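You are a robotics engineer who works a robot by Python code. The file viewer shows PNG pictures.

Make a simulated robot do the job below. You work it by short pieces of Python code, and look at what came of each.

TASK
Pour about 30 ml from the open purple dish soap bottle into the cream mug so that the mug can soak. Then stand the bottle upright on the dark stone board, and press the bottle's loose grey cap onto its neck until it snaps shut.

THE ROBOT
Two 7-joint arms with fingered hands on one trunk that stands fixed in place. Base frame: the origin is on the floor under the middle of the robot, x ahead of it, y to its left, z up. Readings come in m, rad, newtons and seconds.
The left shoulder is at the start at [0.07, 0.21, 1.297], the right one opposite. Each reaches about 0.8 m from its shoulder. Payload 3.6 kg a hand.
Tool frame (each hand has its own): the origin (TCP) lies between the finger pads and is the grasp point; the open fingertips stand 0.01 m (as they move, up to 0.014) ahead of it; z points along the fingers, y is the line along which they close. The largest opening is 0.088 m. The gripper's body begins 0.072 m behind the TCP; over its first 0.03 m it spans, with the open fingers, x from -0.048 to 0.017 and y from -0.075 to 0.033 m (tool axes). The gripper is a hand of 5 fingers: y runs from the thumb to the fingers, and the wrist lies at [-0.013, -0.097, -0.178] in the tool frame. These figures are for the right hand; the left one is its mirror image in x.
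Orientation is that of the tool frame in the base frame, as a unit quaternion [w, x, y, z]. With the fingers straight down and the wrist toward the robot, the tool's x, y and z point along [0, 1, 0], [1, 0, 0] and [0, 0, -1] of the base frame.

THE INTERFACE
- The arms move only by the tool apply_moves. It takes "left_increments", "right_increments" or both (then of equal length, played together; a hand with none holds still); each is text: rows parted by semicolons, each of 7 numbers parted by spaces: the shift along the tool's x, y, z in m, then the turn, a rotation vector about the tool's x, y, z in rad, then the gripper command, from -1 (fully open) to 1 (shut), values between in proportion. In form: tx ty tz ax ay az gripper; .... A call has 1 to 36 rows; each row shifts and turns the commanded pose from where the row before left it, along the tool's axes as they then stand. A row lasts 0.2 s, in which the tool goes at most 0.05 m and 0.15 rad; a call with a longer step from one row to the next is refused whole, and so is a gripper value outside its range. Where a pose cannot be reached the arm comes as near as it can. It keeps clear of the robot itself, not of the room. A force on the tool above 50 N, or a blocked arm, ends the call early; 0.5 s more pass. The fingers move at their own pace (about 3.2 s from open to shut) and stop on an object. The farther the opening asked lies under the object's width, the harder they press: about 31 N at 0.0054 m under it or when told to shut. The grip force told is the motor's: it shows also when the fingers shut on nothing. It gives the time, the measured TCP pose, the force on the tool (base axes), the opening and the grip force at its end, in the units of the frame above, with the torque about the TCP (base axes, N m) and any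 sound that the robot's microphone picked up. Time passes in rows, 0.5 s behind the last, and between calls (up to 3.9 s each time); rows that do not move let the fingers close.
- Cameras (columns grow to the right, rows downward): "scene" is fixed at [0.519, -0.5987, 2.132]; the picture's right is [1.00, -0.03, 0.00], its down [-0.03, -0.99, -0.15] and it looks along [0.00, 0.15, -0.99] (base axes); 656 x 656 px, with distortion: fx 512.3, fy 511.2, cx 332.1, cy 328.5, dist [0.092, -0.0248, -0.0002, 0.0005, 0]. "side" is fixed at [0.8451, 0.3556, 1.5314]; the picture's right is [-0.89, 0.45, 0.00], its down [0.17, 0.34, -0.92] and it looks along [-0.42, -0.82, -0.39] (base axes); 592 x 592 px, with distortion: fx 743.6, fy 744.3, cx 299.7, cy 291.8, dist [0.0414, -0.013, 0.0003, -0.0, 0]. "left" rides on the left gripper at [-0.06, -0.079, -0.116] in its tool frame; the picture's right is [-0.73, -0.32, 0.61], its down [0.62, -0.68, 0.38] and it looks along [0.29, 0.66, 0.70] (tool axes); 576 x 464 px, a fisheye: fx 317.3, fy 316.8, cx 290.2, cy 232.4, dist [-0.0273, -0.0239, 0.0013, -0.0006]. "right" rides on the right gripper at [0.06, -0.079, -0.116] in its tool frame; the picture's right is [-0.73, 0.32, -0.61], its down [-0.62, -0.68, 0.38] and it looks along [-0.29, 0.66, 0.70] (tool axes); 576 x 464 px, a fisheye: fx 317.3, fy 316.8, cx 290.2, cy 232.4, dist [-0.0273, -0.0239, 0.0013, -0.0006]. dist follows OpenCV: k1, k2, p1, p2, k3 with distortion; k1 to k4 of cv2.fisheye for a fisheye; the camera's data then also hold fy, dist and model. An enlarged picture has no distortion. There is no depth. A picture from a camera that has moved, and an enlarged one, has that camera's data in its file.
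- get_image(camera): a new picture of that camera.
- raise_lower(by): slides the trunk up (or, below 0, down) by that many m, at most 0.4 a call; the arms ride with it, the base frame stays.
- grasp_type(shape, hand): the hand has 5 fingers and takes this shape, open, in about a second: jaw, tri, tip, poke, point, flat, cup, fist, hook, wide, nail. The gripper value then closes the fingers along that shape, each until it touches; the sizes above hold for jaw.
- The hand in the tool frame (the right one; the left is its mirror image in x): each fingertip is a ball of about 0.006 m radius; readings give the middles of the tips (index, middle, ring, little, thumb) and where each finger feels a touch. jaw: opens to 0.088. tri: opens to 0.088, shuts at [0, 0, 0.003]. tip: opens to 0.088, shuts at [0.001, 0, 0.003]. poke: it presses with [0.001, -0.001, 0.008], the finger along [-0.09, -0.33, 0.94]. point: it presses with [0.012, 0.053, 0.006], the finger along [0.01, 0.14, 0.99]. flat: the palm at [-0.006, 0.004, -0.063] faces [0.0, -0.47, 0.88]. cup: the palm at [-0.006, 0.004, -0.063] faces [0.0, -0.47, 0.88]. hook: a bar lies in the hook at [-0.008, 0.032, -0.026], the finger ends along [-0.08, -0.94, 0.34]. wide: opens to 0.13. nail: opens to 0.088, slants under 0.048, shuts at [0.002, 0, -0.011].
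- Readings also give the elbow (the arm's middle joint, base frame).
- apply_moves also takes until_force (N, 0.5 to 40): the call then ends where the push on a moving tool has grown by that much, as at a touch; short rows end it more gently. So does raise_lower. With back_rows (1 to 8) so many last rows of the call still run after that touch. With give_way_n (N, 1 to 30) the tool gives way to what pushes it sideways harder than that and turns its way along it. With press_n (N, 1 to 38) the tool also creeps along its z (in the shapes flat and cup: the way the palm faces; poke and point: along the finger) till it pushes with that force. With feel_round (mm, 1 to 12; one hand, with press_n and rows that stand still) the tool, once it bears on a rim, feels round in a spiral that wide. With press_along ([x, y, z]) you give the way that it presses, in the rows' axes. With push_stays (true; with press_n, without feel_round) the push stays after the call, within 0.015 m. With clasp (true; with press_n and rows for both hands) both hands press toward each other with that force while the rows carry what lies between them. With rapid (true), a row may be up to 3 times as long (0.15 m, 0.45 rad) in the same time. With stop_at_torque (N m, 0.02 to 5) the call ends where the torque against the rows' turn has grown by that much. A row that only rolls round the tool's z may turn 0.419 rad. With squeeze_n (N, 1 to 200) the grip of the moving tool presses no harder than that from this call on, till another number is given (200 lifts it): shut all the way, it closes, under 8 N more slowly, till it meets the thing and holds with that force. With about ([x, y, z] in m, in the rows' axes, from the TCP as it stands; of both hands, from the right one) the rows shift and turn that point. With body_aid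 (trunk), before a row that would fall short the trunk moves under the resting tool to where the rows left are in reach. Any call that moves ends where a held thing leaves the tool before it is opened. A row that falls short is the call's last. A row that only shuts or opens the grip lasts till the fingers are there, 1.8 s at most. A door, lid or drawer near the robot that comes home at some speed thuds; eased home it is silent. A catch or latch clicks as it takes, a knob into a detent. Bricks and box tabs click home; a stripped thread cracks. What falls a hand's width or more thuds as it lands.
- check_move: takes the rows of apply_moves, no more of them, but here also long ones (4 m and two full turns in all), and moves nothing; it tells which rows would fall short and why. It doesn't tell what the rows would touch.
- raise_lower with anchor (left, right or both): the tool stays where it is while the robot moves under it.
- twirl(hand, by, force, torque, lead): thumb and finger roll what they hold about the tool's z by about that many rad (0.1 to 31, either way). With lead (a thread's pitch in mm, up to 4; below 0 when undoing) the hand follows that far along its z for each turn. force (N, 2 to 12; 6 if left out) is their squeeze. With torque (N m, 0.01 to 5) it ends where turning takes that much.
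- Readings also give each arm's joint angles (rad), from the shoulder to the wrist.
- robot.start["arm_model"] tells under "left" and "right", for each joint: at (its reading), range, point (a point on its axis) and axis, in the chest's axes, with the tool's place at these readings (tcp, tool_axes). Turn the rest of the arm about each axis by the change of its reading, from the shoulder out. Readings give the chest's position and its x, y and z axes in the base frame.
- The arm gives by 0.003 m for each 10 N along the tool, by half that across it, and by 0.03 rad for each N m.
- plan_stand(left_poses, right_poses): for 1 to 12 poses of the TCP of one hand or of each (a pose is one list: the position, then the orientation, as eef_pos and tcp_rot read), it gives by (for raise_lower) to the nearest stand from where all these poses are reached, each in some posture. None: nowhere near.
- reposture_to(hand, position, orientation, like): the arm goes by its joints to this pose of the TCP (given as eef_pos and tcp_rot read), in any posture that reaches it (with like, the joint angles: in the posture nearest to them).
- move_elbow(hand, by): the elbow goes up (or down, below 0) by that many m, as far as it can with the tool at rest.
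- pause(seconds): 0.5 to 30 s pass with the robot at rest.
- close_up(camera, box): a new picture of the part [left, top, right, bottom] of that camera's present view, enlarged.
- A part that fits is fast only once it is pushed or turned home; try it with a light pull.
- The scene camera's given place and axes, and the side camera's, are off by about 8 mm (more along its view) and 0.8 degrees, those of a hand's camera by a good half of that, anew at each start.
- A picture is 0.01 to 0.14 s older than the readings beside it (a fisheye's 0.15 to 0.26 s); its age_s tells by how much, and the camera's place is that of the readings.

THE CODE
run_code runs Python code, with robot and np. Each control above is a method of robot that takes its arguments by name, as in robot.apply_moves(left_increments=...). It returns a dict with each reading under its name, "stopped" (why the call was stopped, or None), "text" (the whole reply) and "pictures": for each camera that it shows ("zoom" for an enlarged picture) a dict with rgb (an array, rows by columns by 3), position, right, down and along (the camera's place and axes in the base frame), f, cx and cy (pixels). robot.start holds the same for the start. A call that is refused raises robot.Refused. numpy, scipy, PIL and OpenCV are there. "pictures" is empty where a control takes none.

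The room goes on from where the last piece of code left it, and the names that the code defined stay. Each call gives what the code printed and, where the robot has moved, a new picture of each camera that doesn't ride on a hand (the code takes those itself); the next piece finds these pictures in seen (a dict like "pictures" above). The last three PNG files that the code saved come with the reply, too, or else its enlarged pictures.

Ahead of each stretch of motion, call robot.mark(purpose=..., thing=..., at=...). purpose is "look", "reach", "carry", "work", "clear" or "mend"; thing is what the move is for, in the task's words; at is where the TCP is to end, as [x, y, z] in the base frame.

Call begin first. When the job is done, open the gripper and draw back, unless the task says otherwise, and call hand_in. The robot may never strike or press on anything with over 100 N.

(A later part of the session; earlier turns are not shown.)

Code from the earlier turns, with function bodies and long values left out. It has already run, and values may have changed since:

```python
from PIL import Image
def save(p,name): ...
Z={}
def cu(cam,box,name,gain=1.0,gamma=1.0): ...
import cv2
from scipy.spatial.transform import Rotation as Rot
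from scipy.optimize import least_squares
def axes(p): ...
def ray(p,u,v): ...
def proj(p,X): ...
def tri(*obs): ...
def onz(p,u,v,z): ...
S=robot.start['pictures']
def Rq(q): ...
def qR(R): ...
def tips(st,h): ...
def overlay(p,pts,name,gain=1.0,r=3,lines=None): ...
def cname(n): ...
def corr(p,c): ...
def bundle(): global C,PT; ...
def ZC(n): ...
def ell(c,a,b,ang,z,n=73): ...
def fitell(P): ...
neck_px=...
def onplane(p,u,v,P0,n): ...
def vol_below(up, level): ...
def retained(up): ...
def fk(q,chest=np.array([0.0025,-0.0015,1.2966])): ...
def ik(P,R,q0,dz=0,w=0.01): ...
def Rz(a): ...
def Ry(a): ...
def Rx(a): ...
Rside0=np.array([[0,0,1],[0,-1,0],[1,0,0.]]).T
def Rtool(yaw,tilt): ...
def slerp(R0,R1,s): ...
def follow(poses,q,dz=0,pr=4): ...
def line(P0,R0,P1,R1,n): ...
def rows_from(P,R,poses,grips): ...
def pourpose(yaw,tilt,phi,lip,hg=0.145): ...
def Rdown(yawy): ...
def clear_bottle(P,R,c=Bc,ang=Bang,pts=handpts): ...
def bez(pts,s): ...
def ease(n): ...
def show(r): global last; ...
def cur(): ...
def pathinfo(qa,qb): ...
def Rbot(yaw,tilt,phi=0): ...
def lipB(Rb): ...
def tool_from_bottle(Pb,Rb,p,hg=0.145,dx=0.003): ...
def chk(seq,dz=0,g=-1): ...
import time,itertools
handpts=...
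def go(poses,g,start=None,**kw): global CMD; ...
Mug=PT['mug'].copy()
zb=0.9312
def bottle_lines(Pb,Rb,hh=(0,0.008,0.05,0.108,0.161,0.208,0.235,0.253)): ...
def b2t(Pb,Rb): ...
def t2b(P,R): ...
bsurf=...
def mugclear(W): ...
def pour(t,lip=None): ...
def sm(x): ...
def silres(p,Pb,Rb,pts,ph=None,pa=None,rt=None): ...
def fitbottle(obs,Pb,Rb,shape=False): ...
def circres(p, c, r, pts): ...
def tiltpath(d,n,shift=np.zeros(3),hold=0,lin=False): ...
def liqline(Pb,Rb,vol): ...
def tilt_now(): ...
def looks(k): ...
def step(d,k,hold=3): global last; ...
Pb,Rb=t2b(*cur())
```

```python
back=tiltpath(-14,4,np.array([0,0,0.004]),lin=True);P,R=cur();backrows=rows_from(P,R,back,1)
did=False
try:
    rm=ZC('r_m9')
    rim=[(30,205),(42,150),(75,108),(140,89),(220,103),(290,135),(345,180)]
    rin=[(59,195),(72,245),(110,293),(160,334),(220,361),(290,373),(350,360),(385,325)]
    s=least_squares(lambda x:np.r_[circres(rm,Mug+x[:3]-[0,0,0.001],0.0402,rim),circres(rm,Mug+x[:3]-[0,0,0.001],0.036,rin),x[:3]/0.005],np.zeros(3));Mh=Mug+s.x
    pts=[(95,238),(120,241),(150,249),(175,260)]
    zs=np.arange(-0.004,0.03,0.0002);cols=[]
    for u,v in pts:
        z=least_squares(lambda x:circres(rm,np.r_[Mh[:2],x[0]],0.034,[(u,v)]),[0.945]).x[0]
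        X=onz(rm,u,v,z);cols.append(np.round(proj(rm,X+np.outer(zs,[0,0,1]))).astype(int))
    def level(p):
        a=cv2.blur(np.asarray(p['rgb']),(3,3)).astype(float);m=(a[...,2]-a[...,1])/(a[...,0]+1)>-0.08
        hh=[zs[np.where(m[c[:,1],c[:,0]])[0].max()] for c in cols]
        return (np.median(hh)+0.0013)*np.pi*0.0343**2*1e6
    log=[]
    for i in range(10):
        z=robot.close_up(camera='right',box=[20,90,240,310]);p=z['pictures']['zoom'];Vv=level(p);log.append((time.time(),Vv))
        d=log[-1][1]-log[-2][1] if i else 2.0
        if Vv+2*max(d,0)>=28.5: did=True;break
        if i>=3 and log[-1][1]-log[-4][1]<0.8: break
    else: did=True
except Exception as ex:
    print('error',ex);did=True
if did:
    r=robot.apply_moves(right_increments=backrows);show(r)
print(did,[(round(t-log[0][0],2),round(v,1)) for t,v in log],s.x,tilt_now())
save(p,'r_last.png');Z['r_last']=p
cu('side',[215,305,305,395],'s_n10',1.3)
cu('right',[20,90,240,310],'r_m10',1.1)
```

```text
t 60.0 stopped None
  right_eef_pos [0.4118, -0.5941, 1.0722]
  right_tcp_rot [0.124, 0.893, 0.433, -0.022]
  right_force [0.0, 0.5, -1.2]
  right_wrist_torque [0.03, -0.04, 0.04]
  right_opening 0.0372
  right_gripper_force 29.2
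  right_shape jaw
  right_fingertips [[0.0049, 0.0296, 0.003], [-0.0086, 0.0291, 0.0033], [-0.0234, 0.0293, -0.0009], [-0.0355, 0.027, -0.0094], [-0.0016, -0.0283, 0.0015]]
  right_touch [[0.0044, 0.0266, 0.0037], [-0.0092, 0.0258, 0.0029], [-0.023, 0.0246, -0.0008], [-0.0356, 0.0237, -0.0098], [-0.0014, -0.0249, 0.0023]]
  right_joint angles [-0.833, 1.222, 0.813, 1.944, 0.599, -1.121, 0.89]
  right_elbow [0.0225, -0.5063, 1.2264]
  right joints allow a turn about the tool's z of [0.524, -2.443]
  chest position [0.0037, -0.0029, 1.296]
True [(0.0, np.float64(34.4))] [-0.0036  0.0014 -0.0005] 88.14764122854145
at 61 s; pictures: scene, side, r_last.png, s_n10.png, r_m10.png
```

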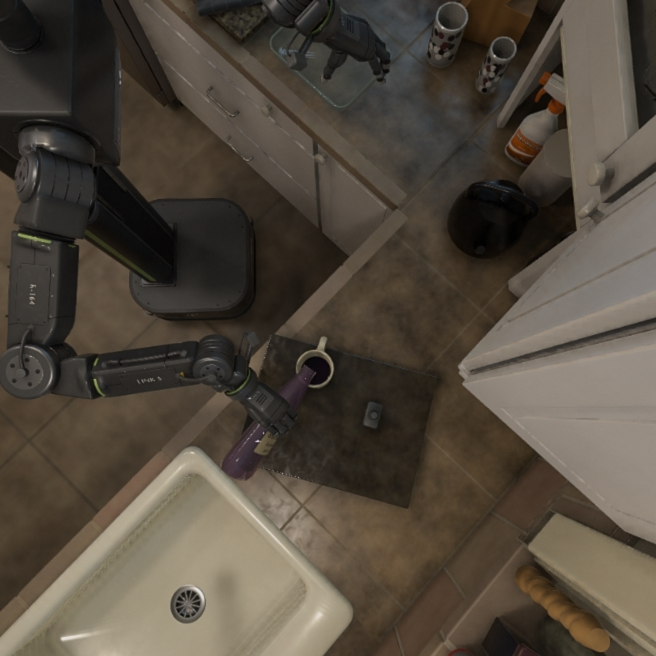

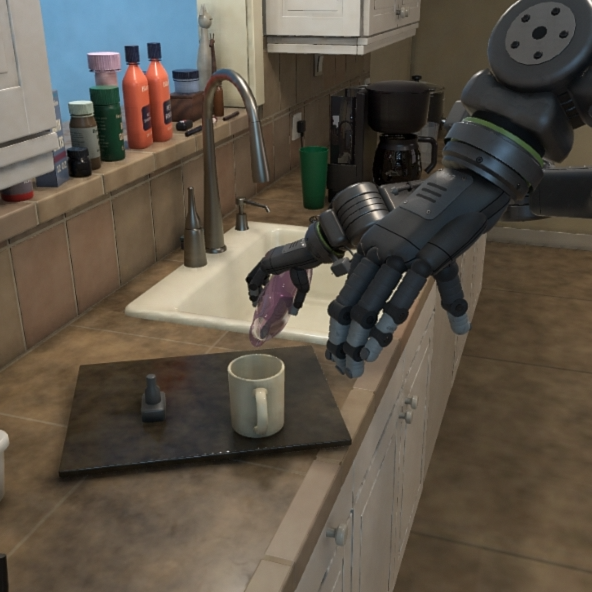

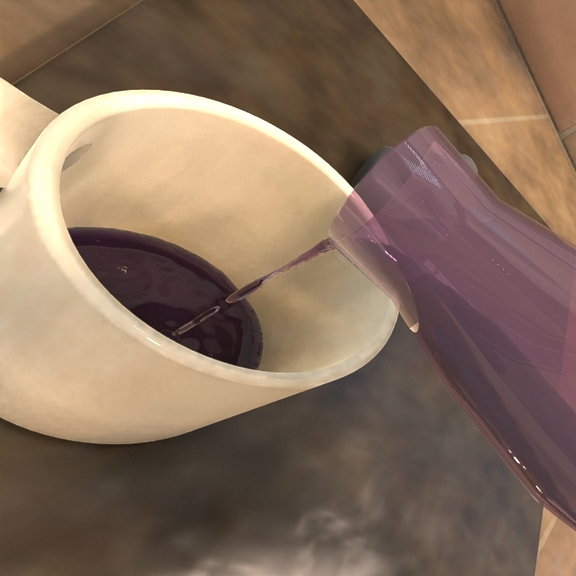

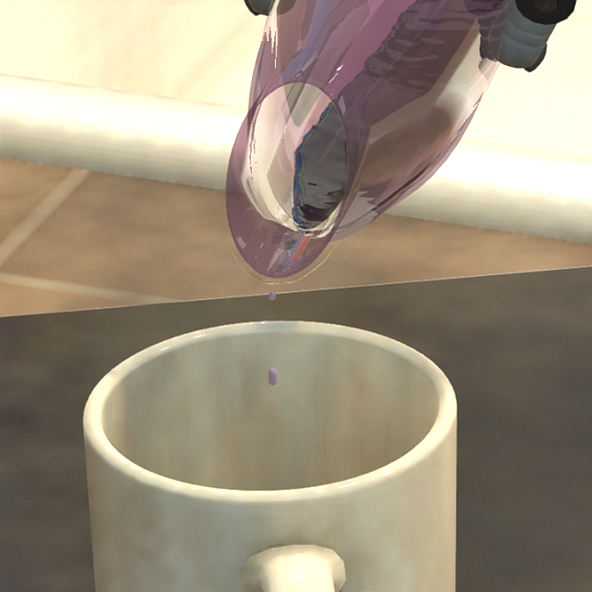

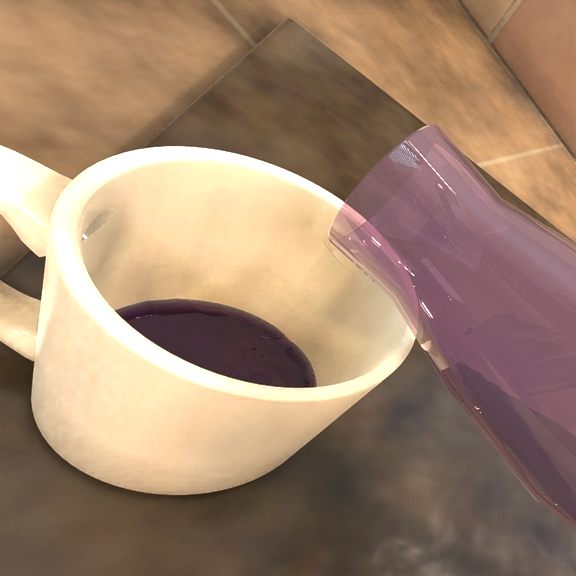

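```python
cu('side',[215,305,305,395],'s_n11',1.3)
cu('scene',[275,338,345,408],'t_m11',1.4)
cu('right',[20,110,150,240],'r_z11',1.0)
from scipy.ndimage import map_coordinates,gaussian_filter
def edge_pts(p,c,r,azs,dr=0.003,sign=1,mode='grad'):
    g=gaussian_filter(np.asarray(p['rgb']).astype(float).mean(2),0.8);out=[]
    for a in np.radians(azs):
        rr=np.linspace(r-dr,r+dr,121)
        prof=0
        for da in (-0.015,0,0.015):
            X=c+np.c_[rr*np.cos(a+da),rr*np.sin(a+da),0*rr];uv=proj(p,X);prof=prof+map_coordinates(g,[uv[:,1],uv[:,0]],order=3)
        X=c+np.c_[rr*np.cos(a),rr*np.sin(a),0*rr];uv=proj(p,X)
        k=np.argmax(sign*np.gradient(prof)) if mode=='grad' else np.argmax(prof-gaussian_filter(prof,12))
        out.append(uv[k])
    return np.array(out)
def fitc(p,pts,z):
    s=least_squares(lambda x:circres(p,np.r_[x[:2],z],x[2],pts),np.r_[Mug[:2],0.034],loss='soft_l1',f_scale=0.2);return s.x,np.std(s.fun)
azs=np.arange(-10,175,6)
p=ZC('t_m8');f0=fitc(p,edge_pts(p,np.r_[Mug[:2],0.94],0.034,azs),0.9395);print('floor',f0)
p=ZC('t_m11');f1=fitc(p,edge_pts(p,np.r_[Mug[:2],0.947],0.0345,azs),0.9475);print('liquid',f1)
print('rim',fitc(p,edge_pts(p,Mug,0.04,np.r_[-20:50:6,100:190:6],sign=-1),Mug[2]-0.002))
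def rimfit(p):
    c=Mug+[-0.0036,0.0014,-0.0005]
    pts=edge_pts(p,c-[0,0,0.001],0.0402,np.arange(-25,55,4),sign=-1)
    return pts
for n in ('r_z5','r_z11'):
    p=ZC(n);c=Mug+[-0.0036,0.0014,-0.0005]
    print(n,'rim res',np.round(circres(p,c-[0,0,0.001],0.0402,rimfit(p)),1))
    azs=np.arange(-70,10,5)
    rw=f0[0][2] if n=='r_z5' else f1[0][2]
    pts=edge_pts(p,np.r_[c[:2],0.9395 if n=='r_z5' else 0.947],rw,azs,mode='ridge' if n=='r_z5' else 'grad')
    zz=[least_squares(lambda x:circres(p,np.r_[c[:2],x[0]],rw,[q]),[0.945]).x[0] for q in pts];print(np.round(zz,4),np.median(zz))
```

```text
floor (array([ 0.4829, -0.5052,  0.0341]), np.float64(0.030168924210341765))
liquid (array([ 0.4828, -0.5049,  0.0344]), np.float64(0.1060899426973685))
rim (array([ 0.4828, -0.5056,  0.0401]), np.float64(0.085739641026077))
r_z5 rim res [0.6 0.9 1.  1.1 1.3 1.4 1.5 1.7 1.7 1.7 1.8 1.9 1.9 1.9 1.8 1.8 1.8 1.7 1.7 1.6]
[0.9376 0.9379 0.9381 0.9386 0.939  0.9392 0.9395 0.9397 0.94   0.9401 0.9406 0.9407 0.9411 0.9412 0.9414 0.9413] 0.9398256682815039
r_z11 rim res [ 0.8  0.9  0.9  0.9  1.   0.9  0.9  0.9  0.8  0.8  0.8  0.7  0.6  0.5  0.5  0.4  0.2  0.1  0.  -0.1]
[0.9533 0.953  0.9526 0.9523 0.9521 0.9519 0.9517 0.9508 0.9496 0.9502 0.9503 0.9498 0.9501 0.9504 0.9498 0.9455] 0.9505834785938743
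at 64 s; pictures: s_n11.png, t_m11.png, r_z11.png
```

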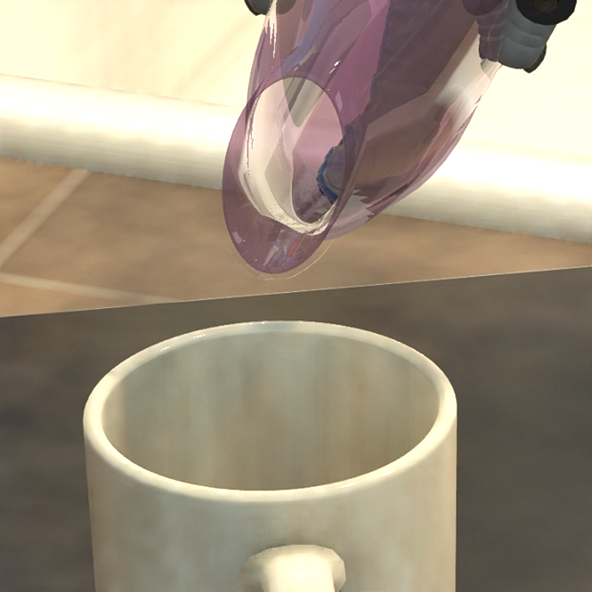

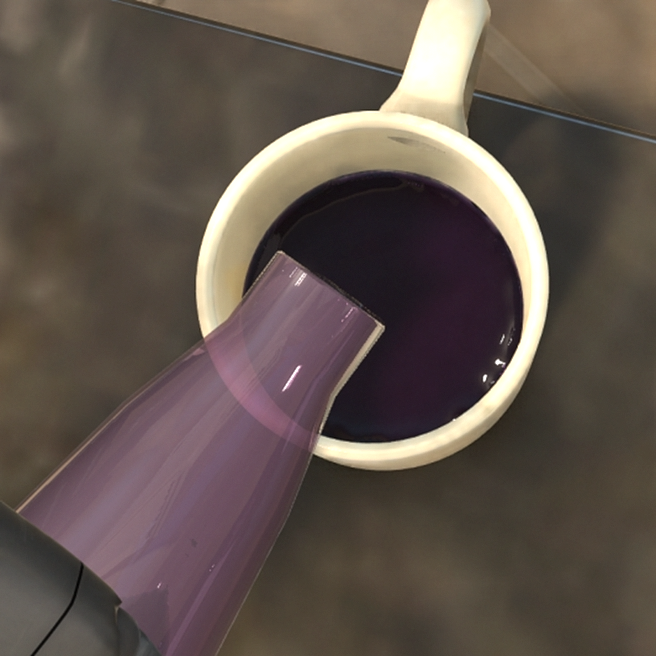

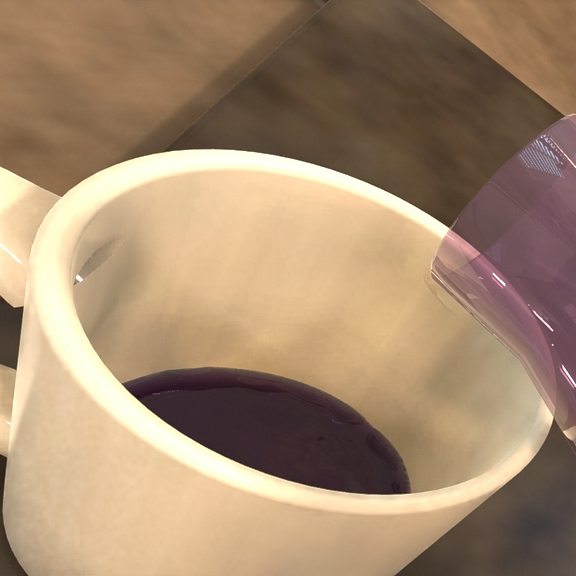

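```python
def fit_rim(n):
    p=ZC(n);c=Mug+[-0.003,0.002,-0.0005]
    for it in range(2):
        po=edge_pts(p,c-[0,0,0.001],0.0402,np.arange(-40,58,4),sign=-1,dr=0.003)
        pi_=edge_pts(p,c-[0,0,0.0005],0.0368,np.arange(115,205,4),sign=1,dr=0.002)
        s=least_squares(lambda x:np.r_[circres(p,x-[0,0,0.001],0.0402,po),circres(p,x-[0,0,0.0005],0.0368,pi_),(x[2]-Mug[2])/0.0005],c,loss='soft_l1',f_scale=0.2);c=s.x
    return c,np.std(s.fun)
for n,liq in (('r_m1',0),('r_m2',0),('r_z5',0),('r_m8',0),('r_last',1),('r_m10',1),('r_z11',1)):
    c,sd_=fit_rim(n);p=ZC(n);azs=np.arange(-60,5,6);rw=0.0344 if liq else 0.0341
    pts=edge_pts(p,np.r_[c[:2],0.949 if liq else 0.94],rw,azs,mode='grad' if liq else 'ridge')
    zz=np.array([least_squares(lambda x:circres(p,np.r_[c[:2],x[0]],rw,[q]),[0.945]).x[0] for q in pts])
    print(n,c,round(sd_,2),np.round((zz-c[2])*1000,1),round(np.median(zz-c[2])*1000,1))
a=np.hstack([np.asarray(Z[n]['rgb'])[200:390,60:290] for n in ('r_m9','r_last')]);Image.fromarray(a).resize((1380,570),Image.BICUBIC).save('o1.png')
cu('right',[35,170,115,250],'r_zz',1.3)
```

```text
r_m1 [ 0.481  -0.5033  1.0261] 0.68 [-88.9 -88.9 -88.8 -89.2 -89.2 -89.4 -89.3 -89.5 -89.6 -89.9 -90.2] -89.3
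r_m2 [ 0.481  -0.5039  1.0279] 0.2 [-89.6 -89.6 -89.4 -89.3 -89.2 -89.4 -89.2 -89.  -89.2 -89.  -89.2] -89.2
r_z5 [ 0.4819 -0.5031  1.0277] 0.25 [-89.6 -89.3 -89.4 -89.4 -89.4 -89.4 -89.4 -89.4 -89.2 -89.4 -89.5] -89.4
r_m8 [ 0.4809 -0.504   1.0271] 0.39 [-90.  -89.8 -89.6 -89.6 -89.4 -89.7 -89.4 -89.5 -89.4 -89.4 -89.5] -89.5
r_last [ 0.4814 -0.5039  1.027 ] 0.42 [-77.5 -78.  -74.7 -78.4 -77.9 -77.3 -77.6 -77.4 -77.5 -77.3 -77.5] -77.5
r_m10 [ 0.4809 -0.5046  1.0281] 0.18 [-76.5 -76.9 -77.4 -77.9 -77.1 -76.6 -76.6 -76.5 -76.5 -76.5 -76.4] -76.6
r_z11 [ 0.4809 -0.5046  1.0281] 0.18 [-76.4 -76.6 -77.3 -77.8 -77.  -76.5 -76.5 -76.5 -76.4 -76.5 -76.3] -76.5
at 64 s; pictures: o1.png, r_zz.png
```

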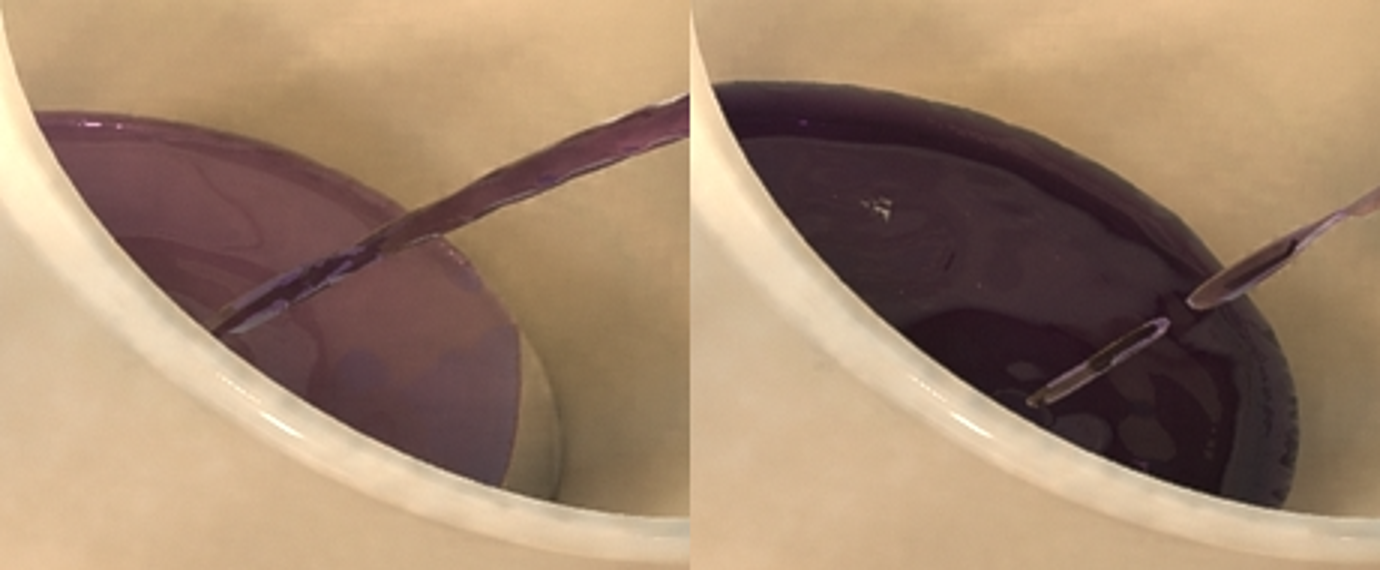

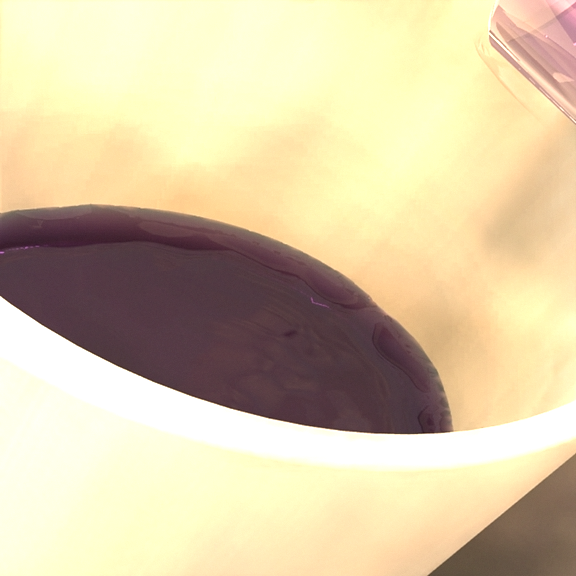

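```python
Cap=np.r_[PT['captop'][:2],zb]
def Rcap(yawy,lean=0): return Rdown(yawy)@Ry(-lean)   # lean>0: wrist toward tool +x
P,R=cur()
for pos in ((0.42,-0.675),(0.45,-0.685)):
  for b in (10,25,40):
    Ps,Rs=b2t(np.r_[pos,zb],Rbot(b,0))
    Pr=Ps-0.08*Rs[:,2]+[0,0,0.03]
    Pu=np.array([0.42,-0.58,1.26]);Ru=slerp(Rs,Rcap(-17),0.6)
    Pc=Cap+[0,0,0.012];Pn_=np.r_[pos,1.20]
    seq=line(P,R,Ps,Rs,6)+[(Pr,Rs)]+line(Pr,Rs,Pu,Ru,5)+line(Pu,Ru,Pc+[0,0,0.12],Rcap(-17),5)+[(Pc,Rcap(-17)),(Pc+[0,0,0.12],Rcap(-17))]+line(Pc+[0,0,0.12],Rcap(-17),Pc+[-0.03,0,0.28],Rcap((b-107)/2),4)+line(Pc+[-0.03,0,0.28],Rcap((b-107)/2),Pn_,Rcap(b-90),4)
    print(pos,b,len(seq),proj(corr(S['side'],C['side']),np.r_[pos,zb]),chk(seq,g=1))
```

```text
(0.42, -0.675) 10 27 [[252.6751 366.4691]] right hand would fall short: row 17, 18, 19 (row 17: joint 1, 5 at its end (1 is at the shoulder); short by 0.014 m and 0.035 rad; another posture of the arm reaches the 
(0.42, -0.675) 25 27 [[252.6751 366.4691]] right hand would fall short: row 17, 18, 19 (row 17: joint 1, 5 at its end (1 is at the shoulder); short by 0.014 m and 0.035 rad; another posture of the arm reaches the 
(0.42, -0.675) 40 27 [[252.6751 366.4691]] right hand would fall short: row 17, 18, 19 (row 17: joint 1, 5 at its end (1 is at the shoulder); short by 0.015 m and 0.035 rad; another posture of the arm reaches the 
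(0.45, -0.685) 10 27 [[233.8737 367.7954]] right hand would fall short: row 17, 18, 19 (row 17: joint 1 at its end (1 is at the shoulder); short by 0.015 m and 0.035 rad; another posture of the arm reaches the las
(0.45, -0.685) 25 27 [[233.8737 367.7954]] right hand would fall short: row 17, 18, 19 (row 17: joint 1, 5 at its end (1 is at the shoulder); short by 0.014 m and 0.035 rad; another posture of the arm reaches the 
(0.45, -0.685) 40 27 [[233.8737 367.7954]] right hand would fall short: row 17, 18, 19 (row 17: joint 1, 5 at its end (1 is at the shoulder); short by 0.015 m and 0.035 rad; another posture of the arm reaches the
at 64 s; pictures: scene, side
```

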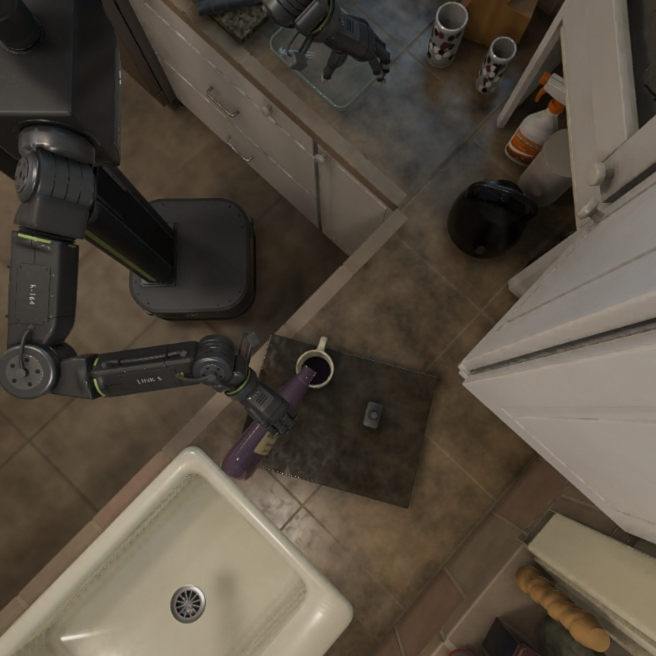

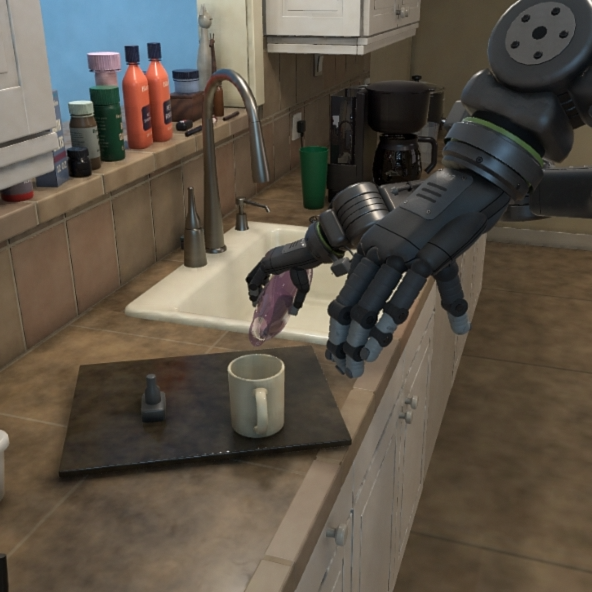

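```python
SET=np.array([0.42,-0.675]);BETA=15
P,R=cur()
Ps,Rs=b2t(np.r_[SET,zb+0.045],Rbot(BETA,1.0))
un=[]
for s in np.linspace(0,1,25)[1:]:
    un.append((P+(Ps-P)*sm(s)*[1,1,0]+[0,0,(Ps[2]-P[2])*sm(s/0.7)],slerp(R,Rs,sm(s))))
for a,b in un[1::3]:
    Pb,Rb=t2b(a,b);W=Pb+bsurf@Rb.T
    print('tilt',round(np.degrees(np.arccos(Rb[2,2]))),'mug',round(mugclear(W),3),'board',round(W[:,2].min()-zb,3))
c=chk(un,g=1);print(c);assert c.startswith('every')
robot.mark(purpose='carry',thing='purple dish soap bottle, to the dark stone board',at=[float(x) for x in Ps-[0,0,0.045]])
r=go(un,1)
cu('side',[160,190,340,370],'s_h',1.8)
cu('side',[205,275,300,370],'s_hb',1.5)
cu('right',[320,320,490,464],'r_liq1',2)
```

```text
tilt 86 mug 0.019 board 0.081
tilt 79 mug 0.037 board 0.072
tilt 66 mug 0.062 board 0.059
tilt 50 mug 0.085 board 0.047
tilt 34 mug 0.104 board 0.039
tilt 19 mug 0.107 board 0.037
tilt 7 mug 0.104 board 0.04
tilt 1 mug 0.101 board 0.044
every row is in reach
t 68.6 stopped None
  right_eef_pos [0.4238, -0.6759, 1.1222]
  right_tcp_rot [-0.063, 0.768, 0.087, 0.631]
  right_force [-0.3, 1.3, -0.6]
  right_wrist_torque [-0.01, 0.0, -0.02]
  right_opening 0.0374
  right_gripper_force 28.4
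  right_shape jaw
  right_fingertips [[0.0049, 0.0296, 0.003], [-0.0086, 0.0291, 0.0033], [-0.0234, 0.0293, -0.0009], [-0.0365, 0.0258, -0.0102], [0.0007, -0.0288, 0.0013]]
  right_touch [[0.0046, 0.0262, 0.0025], [-0.0094, 0.0249, 0.0031], [-0.0234, 0.0249, -0.0006], [-0.0358, 0.0233, -0.0096], [0.001, -0.026, 0.0019]]
  right_joint angles [-0.405, 0.744, 0.878, 1.59, 1.208, -0.421, 1.045]
  right_elbow [0.0055, -0.4347, 1.0979]
  right joints allow a turn about the tool's z of [2.094, 0.0]
  chest position [0.0036, -0.0028, 1.2958]
 err mm [-0.2698 -0.7824 -0.172 ] deg [ 0.1325 -0.0347  0.2783]
at 69 s; pictures: scene, side, s_h.png, s_hb.png, r_liq1.png
```

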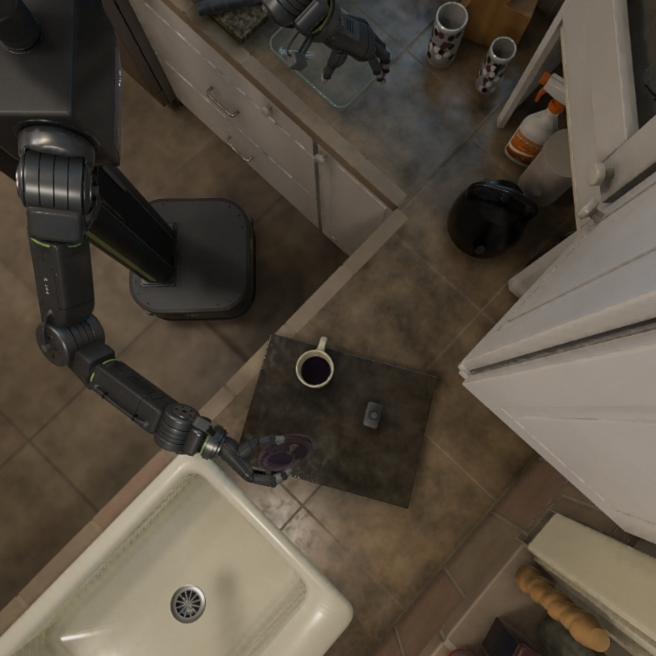

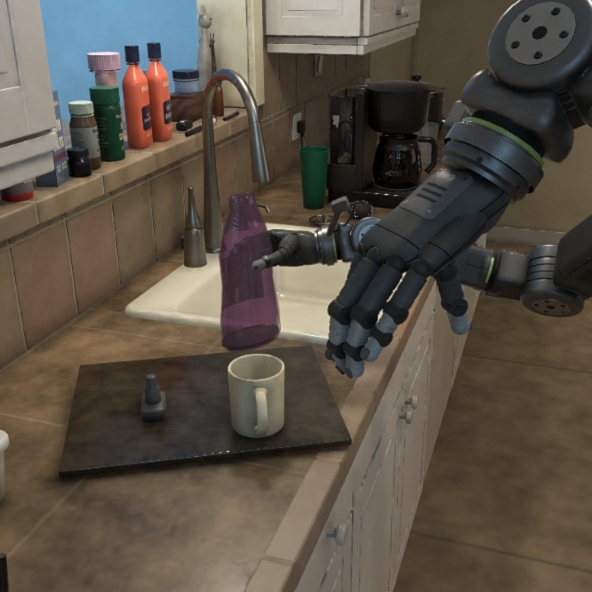

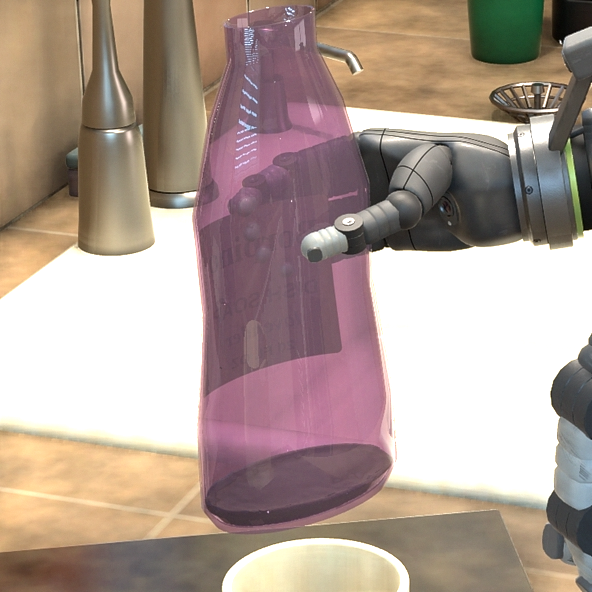

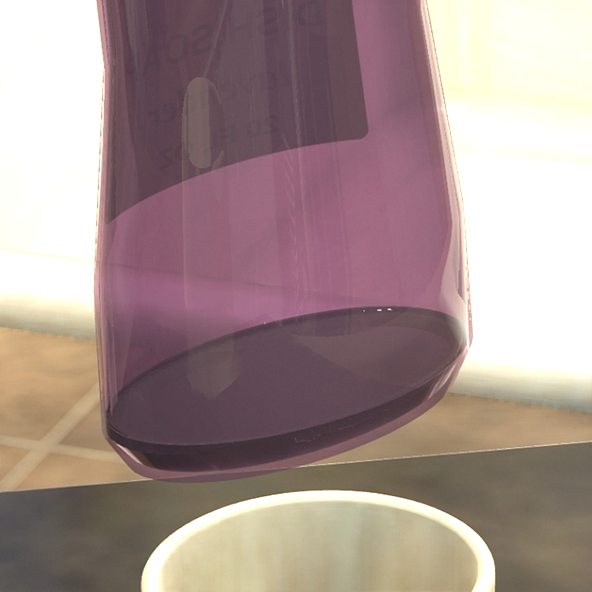

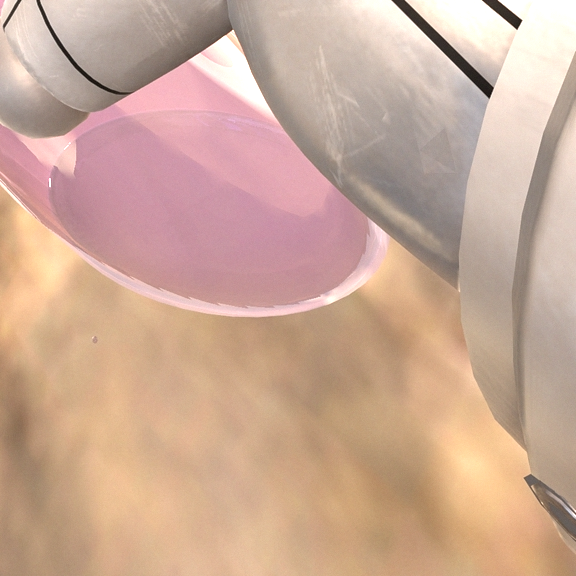

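```python
cu('side',[215,295,287,367],'s_hb2',1.5)
cu('scene',[235,400,335,500],'t_h',2)
def crop(n,box,sc,gain,out):
    a=np.clip(np.asarray(Z[n]['rgb']).astype(float)[box[1]:box[3],box[0]:box[2]]*gain,0,255).astype('uint8')
    Image.fromarray(a).resize((a.shape[1]*sc,a.shape[0]*sc),Image.BICUBIC).save(out+'.png')
crop('s_bot',[60,290,400,510],3,3,'o1');crop('s_hb',[90,280,490,500],3,2,'o2')
```

```text
at 69 s; pictures: t_h.png, o1.png, o2.png
```

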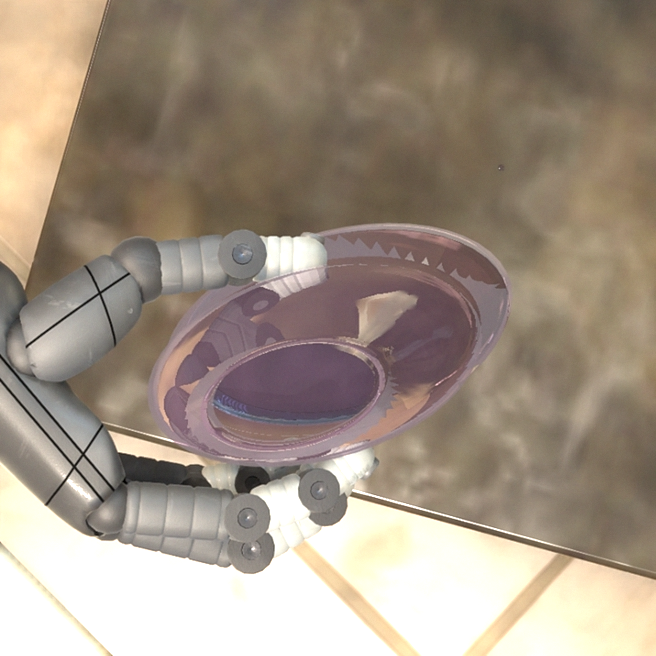

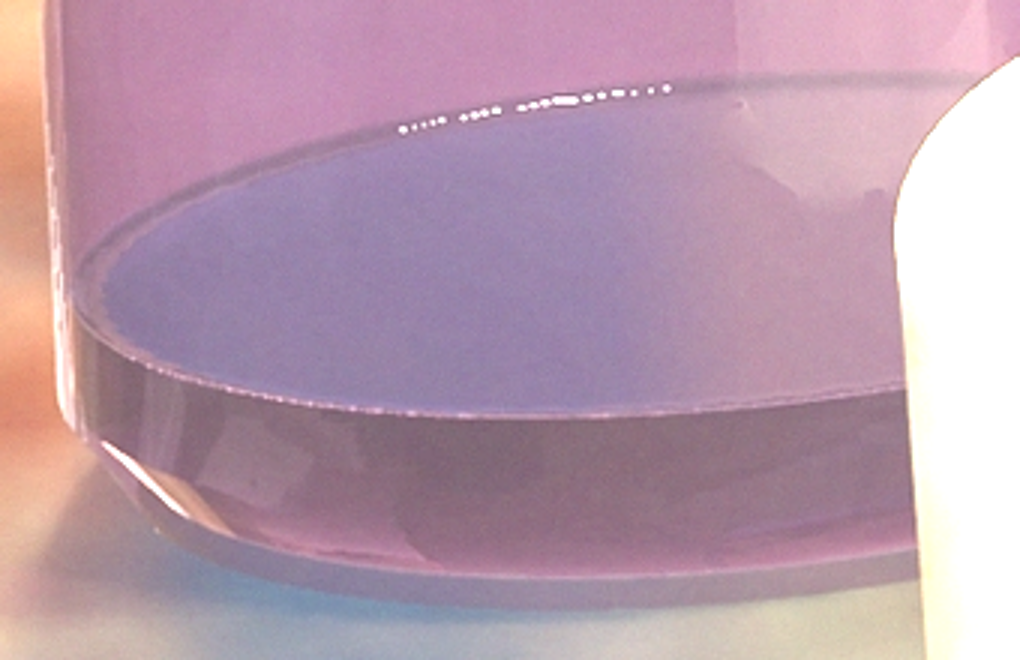

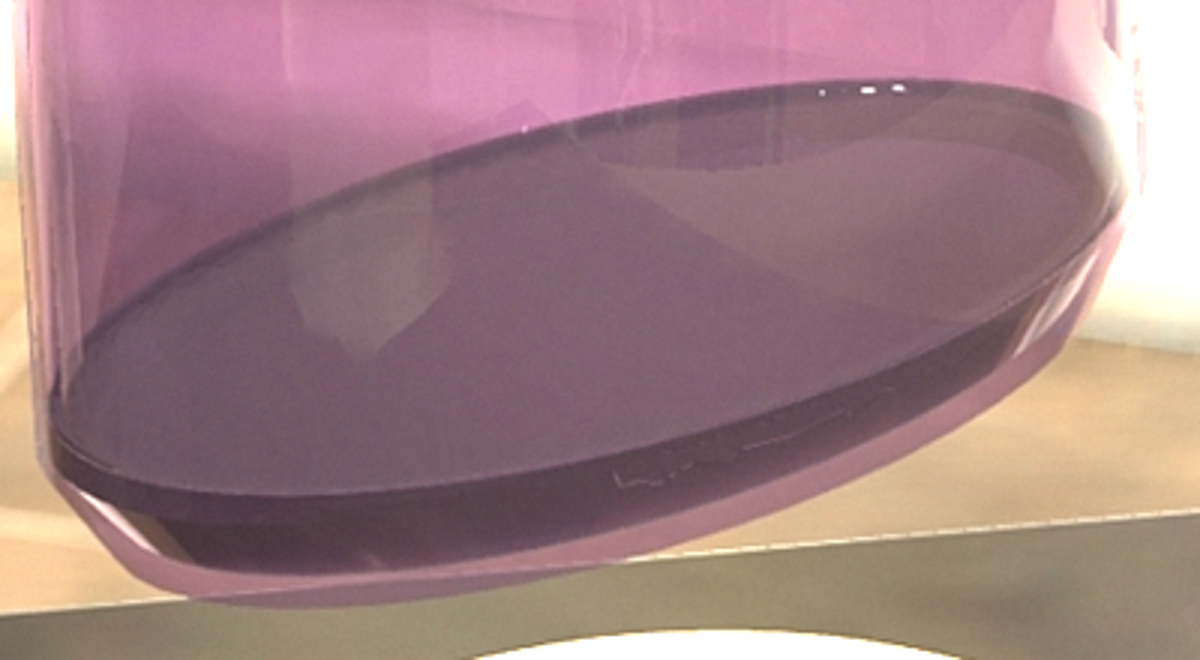

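```python
def uc(pts,o): return np.array(pts,float)/3+np.array(o)-1/3
d0=dict(s=uc([(100,240),(200,178),(300,143),(400,118),(560,90),(700,76),(850,71),(950,73),(76,290),(100,340),(200,383),(300,404),(450,416),(600,418),(750,408),(900,390)],(60,290)),
 b=uc([(240,540),(350,565),(500,577),(650,576),(800,565),(910,552)],(60,290)),o=uc([(160,535),(250,572),(350,595),(500,608),(650,607),(800,596),(910,582)],(60,290)))
d1=dict(s=uc([(80,345),(200,252),(350,187),(500,139),(650,102),(800,81),(900,77),(1000,87),(1080,112),(60,435),(150,482),(300,497),(450,483),(600,458),(750,418),(900,360),(1020,295),(1100,225)],(90,280)),
 b=uc([(190,562),(300,576),(450,563),(600,532),(750,484),(900,422),(1000,365)],(90,280)),o=uc([(140,578),(200,598),(300,608),(450,596),(600,567),(750,520),(900,457),(1000,400),(1055,355)],(90,280)))
def curveres(p,X,pts):
    from scipy.spatial import ConvexHull
    eq=ConvexHull(proj(p,X)).equations;return (np.array(pts,float)@eq[:,:2].T+eq[:,2]).max(1)/p['f']*np.linalg.norm(X.mean(0)-p['position'])*1000
pp={n:ZC(n) for n in ('s_bot','s_hb','t_h','s_h','t_bot','s_neck')}
neck1=[(207,405),(230,368),(290,343),(340,338),(375,355),(384,380),(360,418),(300,443),(250,446),(215,428)]
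Pb1,Rb1=t2b(*cur())
def ring(Pb,Rb,a,k,h,level=False):
    E=ell([0,0],a,a*k,0,h,145)
    if level: E[:,2]=h-(E[:,0]*Rb[2,0]+E[:,1]*Rb[2,1])/Rb[2,2]
    return Pb+E@Rb.T
def f(x):
    k,ab,hb,ao,as0,h0,as1,h1,an,amax=x[:10];P0=np.array([0.4893,-0.654,zb])+x[10:13];R0=Rbot(-17.5+x[13]*57.3,0)
    P1=Pb1+x[14:17];R1=Rot.from_rotvec(x[17:20]).as_matrix()@Rb1;r=[]
    for p,P_,R_,d,a_,h_ in ((pp['s_bot'],P0,R0,d0,as0,h0),(pp['s_hb'],P1,R1,d1,as1,h1)):
        r+=[curveres(p,ring(P_,R_,a_,k,h_,True),d['s'])/0.2,curveres(p,ring(P_,R_,ab,k,hb),d['b'])/0.2,curveres(p,ring(P_,R_,ao,k,0),d['o'])/0.2]
    r+=[curveres(pp['t_h'],ring(P1,R1,an,k,0.253),neck1)/0.4,curveres(pp['t_h'],ring(P1,R1,amax,k,0.01),[(380,223),(450,230),(495,255),(510,295),(495,345)])/0.4,
        curveres(pp['t_bot'],ring(P0,R0,an-0.001,k,0.253),neck_px)/0.4,curveres(pp['t_bot'],ring(P0,R0,amax,k,0.01),[(230,222),(290,216),(360,228),(420,255),(470,298),(488,345)])/0.4,
        curveres(pp['s_h'],ring(P1,R1,an,k,0.253),[(224,22),(270,8),(315,10)])/0.6,curveres(pp['s_neck'],ring(P0,R0,an,k,0.253),[(180,182),(280,158),(379,172)])/0.6,
        x[10:13]/0.005,[x[13]/0.03],x[14:17]/0.01]
    return np.concatenate(r)
s=least_squares(f,np.r_[0.54,0.05,0.003,0.05,0.055,0.02,0.055,0.012,0.0238,0.0565,np.zeros(10)],x_scale=0.001)
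print(s.x[:10],s.x[10:],np.std(s.fun));x=s.x
print('poured ml',np.pi*x[0]*((x[4]+x[6])/2)**2*(x[5]-x[7])*1e6,(x[5]-x[7])*1000)
PbH=Pb1+x[14:17];RbH=Rot.from_rotvec(x[17:20]).as_matrix()@Rb1;print(PbH,RbH,np.degrees(np.arccos(RbH[2,2])))
```

```text
[0.5519 0.0497 0.0034 0.0496 0.0544 0.0204 0.0544 0.0119 0.0231 0.0555] [ 0.0003  0.0003  0.0019  0.0029  0.0004  0.0011  0.0027 -0.0003  0.0133 -0.046 ] 1.147473377665939
poured ml 43.54657670809127 8.483942153156256
[ 0.4202 -0.6743  0.9788] [[ 0.9753 -0.2188  0.0297]
 [ 0.2189  0.9758  0.0015]
 [-0.0293  0.005   0.9996]] 1.7013484499350346
at 69 s; pictures: none, as the robot has not moved
```

```python
ratio=0.55;prof_h=np.array([0,0.010,0.05,0.108,0.161,0.208,0.235,0.253]);prof_a=np.array([0.0496,0.0557,0.055,0.047,0.0472,0.035,0.0233,0.0233])
P,R=cur();HB_R=R.T@RbH;HB_t=R.T@(PbH-[0,0,0.002]-P)
print(np.degrees(Rot.from_matrix(HB_R.T@Rside0.T).as_rotvec()),HB_R.T@-HB_t)
zc=0.918
def mug_tool(yaw,p=12,h=0.054,dx=0.002):
    return np.r_[Mug[:2],zb+h]+dx*Rz(yaw)[:,0],Rtool(yaw,p)
def mug_pour_pose(lip,az,tilt,phi,p=12,h=0.054,dx=0.002):
    Rm_=Rz(az)@Ry(tilt)@Rz(-phi)     # mug frame: x = approach direction
    l=Rz(phi)@[0.039,0,0.097];Pm_=lip-Rm_@l
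    return Pm_+Rm_@[dx,0,h],Rm_@Ry(p)@Rside0
for TMP,b in (((0.63,-0.35),45),((0.62,-0.36),35)):
    Ps,Rs=b2t(np.r_[TMP,zc],Rbot(b,0));Pgm,Rgm=mug_tool(28)
    for az in (45,60):
        Pp,Rp=mug_pour_pose(np.r_[TMP,zc+0.268],az,90,88)
        seq=[(P+[0,0,0.08],R)]+line(P+[0,0,0.08],R,Ps+[0,0,0.1],Rs,4)+[(Ps,Rs),(Ps-0.08*Rs[:,2]+[0,0,0.04],Rs)]+line(Ps-0.08*Rs[:,2]+[0,0,0.04],Rs,Pgm-0.08*Rgm[:,2]+[0,0,0.08],Rgm,4)+[(Pgm,Rgm),(Pgm+[0,0,0.15],Rgm)]+line(Pgm+[0,0,0.15],Rgm,Pp,Rp,10)+line(Pp,Rp,Pgm+[0,0,0.15],Rgm,8)+[(Pgm,Rgm)]
        print(TMP,b,az,chk(seq,g=1))
sdn=corr(seen['side'],C['side']);scn=corr(seen['scene'],C['scene'])
overlay(sdn,None,'o1',1.3,lines=bottle_lines(np.r_[0.63,-0.35,zc],Rbot(45,0)))
overlay(scn,None,'o2',1.3,lines=bottle_lines(np.r_[0.63,-0.35,zc],Rbot(45,0),(0,0.253)))
```

```text
[-0.9915  9.5906 -0.442 ] [-0.0011 -0.0016  0.1455]
(0.63, -0.35) 45 45 every row is in reach
(0.63, -0.35) 45 60 every row is in reach
(0.62, -0.36) 35 45 every row is in reach
(0.62, -0.36) 35 60 every row is in reach
at 69 s; pictures: scene, side, o1.png, o2.png
```

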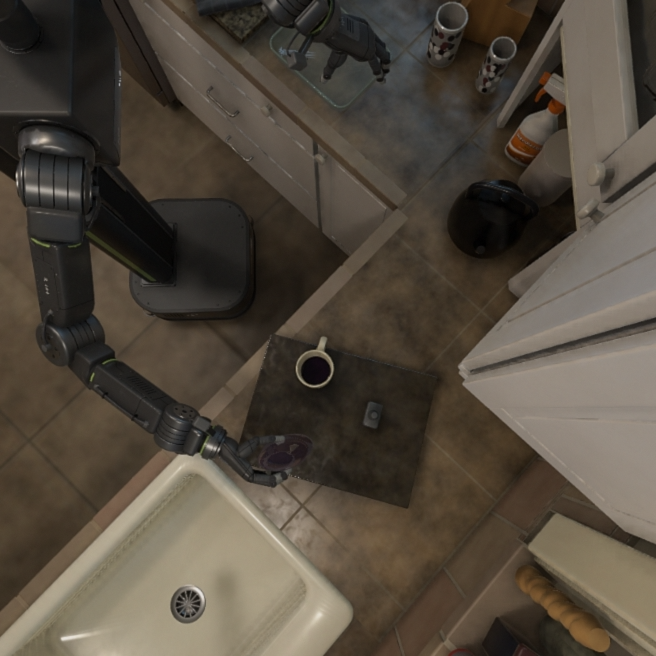

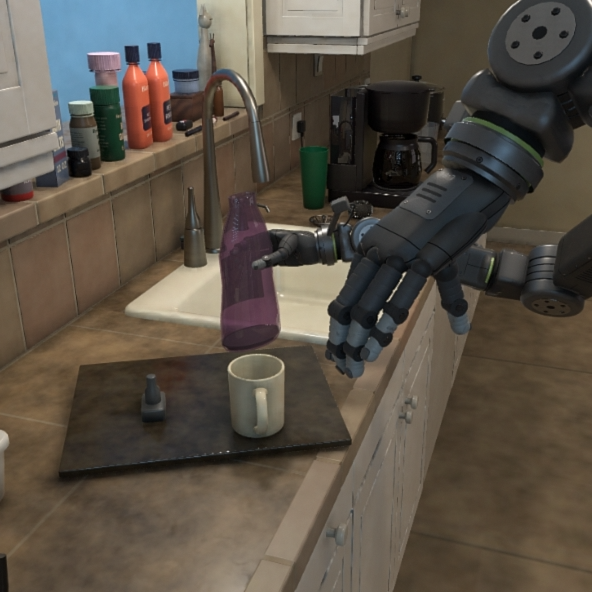

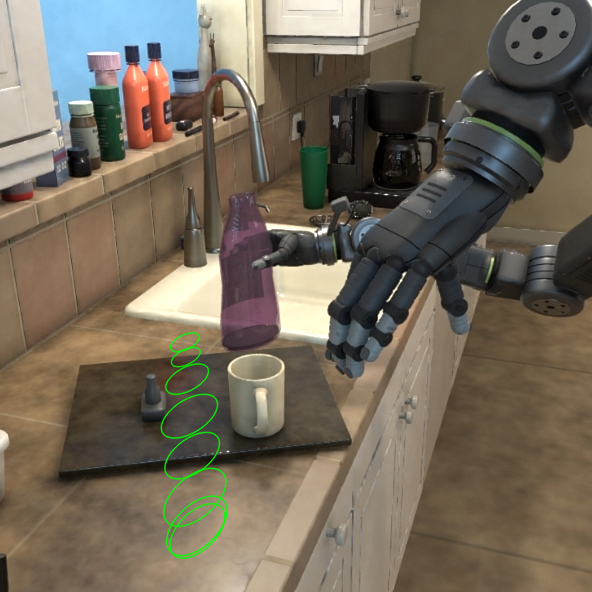

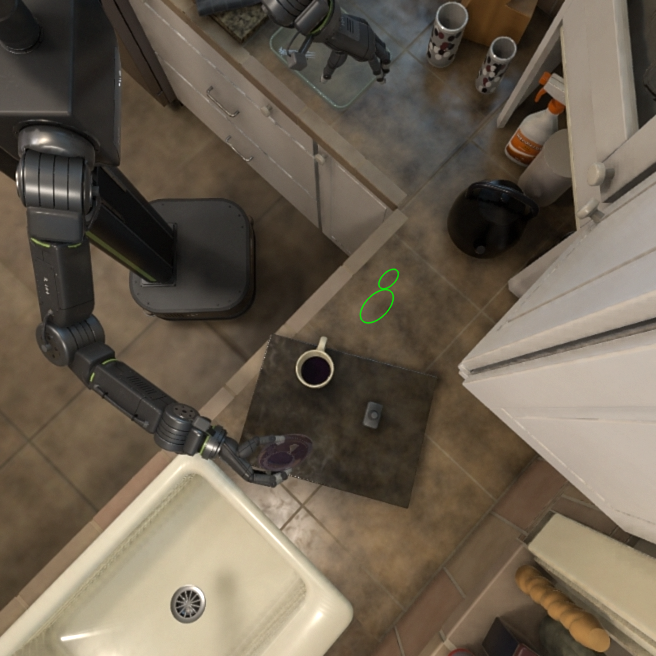

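```python
TMP=np.array([0.63,-0.35])
P,R=cur();Ps,Rs=b2t(np.r_[TMP,zc+0.010],Rbot(45,0))
pa=[]
for s in np.linspace(0,1,27)[1:]:
    u=sm((s-0.05)/0.85)
    z=P[2]+(1.205-P[2])*sm(s/0.32)+(Ps[2]-1.205)*sm((s-0.60)/0.40)
    pa.append((np.r_[(P+(Ps-P)*u)[:2],z],slerp(R,Rs,u)))
def armpts(P,R): return P+np.vstack([handpts,[[-0.06,-0.097,-0.178],[-0.055,-0.06,-0.125]]])@R.T
print([(round(float(mugclear(t2b(a,b)[0]+bsurf@t2b(a,b)[1].T)),3),round(float(mugclear(armpts(a,b))),3)) for a,b in pa])
c=chk(pa,g=1);print(c);assert c.startswith('every')
assert min(mugclear(t2b(a,b)[0]+bsurf@t2b(a,b)[1].T) for a,b in pa)>0.02
robot.mark(purpose='mend',thing='purple dish soap bottle, set aside to take back the excess soap',at=[float(x) for x in Ps-[0,0,0.01]])
r=go(pa,1)
Pb,Rb=t2b(*cur())
cu('side',[70,310,330,570],'s_t');overlay(ZC('s_t'),None,'s_t',2,lines=bottle_lines(Pb,Rb,(0,0.161,0.253)))
cu('scene',[320,240,440,360],'t_t');overlay(ZC('t_t'),None,'t_t',2,lines=bottle_lines(Pb,Rb,(0.01,0.161,0.253)))
```

```text
[(0.101, 0.131), (0.1, 0.136), (0.095, 0.141), (0.086, 0.146), (0.075, 0.152), (0.063, 0.158), (0.051, 0.162), (0.04, 0.163), (0.031, 0.152), (0.03, 0.143), (0.031, 0.137), (0.031, 0.135), (0.031, 0.135), (0.031, 0.137), (0.032, 0.139), (0.039, 0.14), (0.051, 0.136), (0.064, 0.128), (0.078, 0.116), (0.092, 0.103), (0.104, 0.09), (0.112, 0.08), (0.116, 0.072), (0.117, 0.066), (0.117, 0.064), (0.117, 0.063)]
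every row is in reach
t 74.6 stopped None
  right_eef_pos [0.6332, -0.3531, 1.0755]
  right_tcp_rot [-0.24, 0.704, 0.292, 0.601]
  right_force [0.6, 0.4, -1.4]
  right_wrist_torque [-0.04, 0.01, 0.02]
  right_opening 0.0371
  right_gripper_force 29.3
  right_shape jaw
  right_fingertips [[0.0049, 0.0296, 0.003], [-0.01, 0.0289, 0.0027], [-0.0232, 0.0276, -0.0004], [-0.0365, 0.0258, -0.0102], [0.0007, -0.0288, 0.0013]]
  right_touch [[0.0052, 0.0263, 0.003], [-0.0094, 0.0251, 0.0031], [-0.0227, 0.0252, 0.0002], [-0.0353, 0.0232, -0.0094], [-0.0004, -0.0257, 0.0025]]
  right_joint angles [0.188, 0.71, -0.089, 1.585, 0.894, -0.264, 1.288]
  right_elbow [0.1417, -0.4054, 1.0731]
  right joints allow a turn about the tool's z of [2.269, -1.571]
  chest position [0.0049, -0.0015, 1.2968]
 err mm [ 2.8615 -1.2096  2.0103] deg [ 0.3757  0.0102 -0.2199]
at 75 s; pictures: scene, side, s_t.png, t_t.png
```

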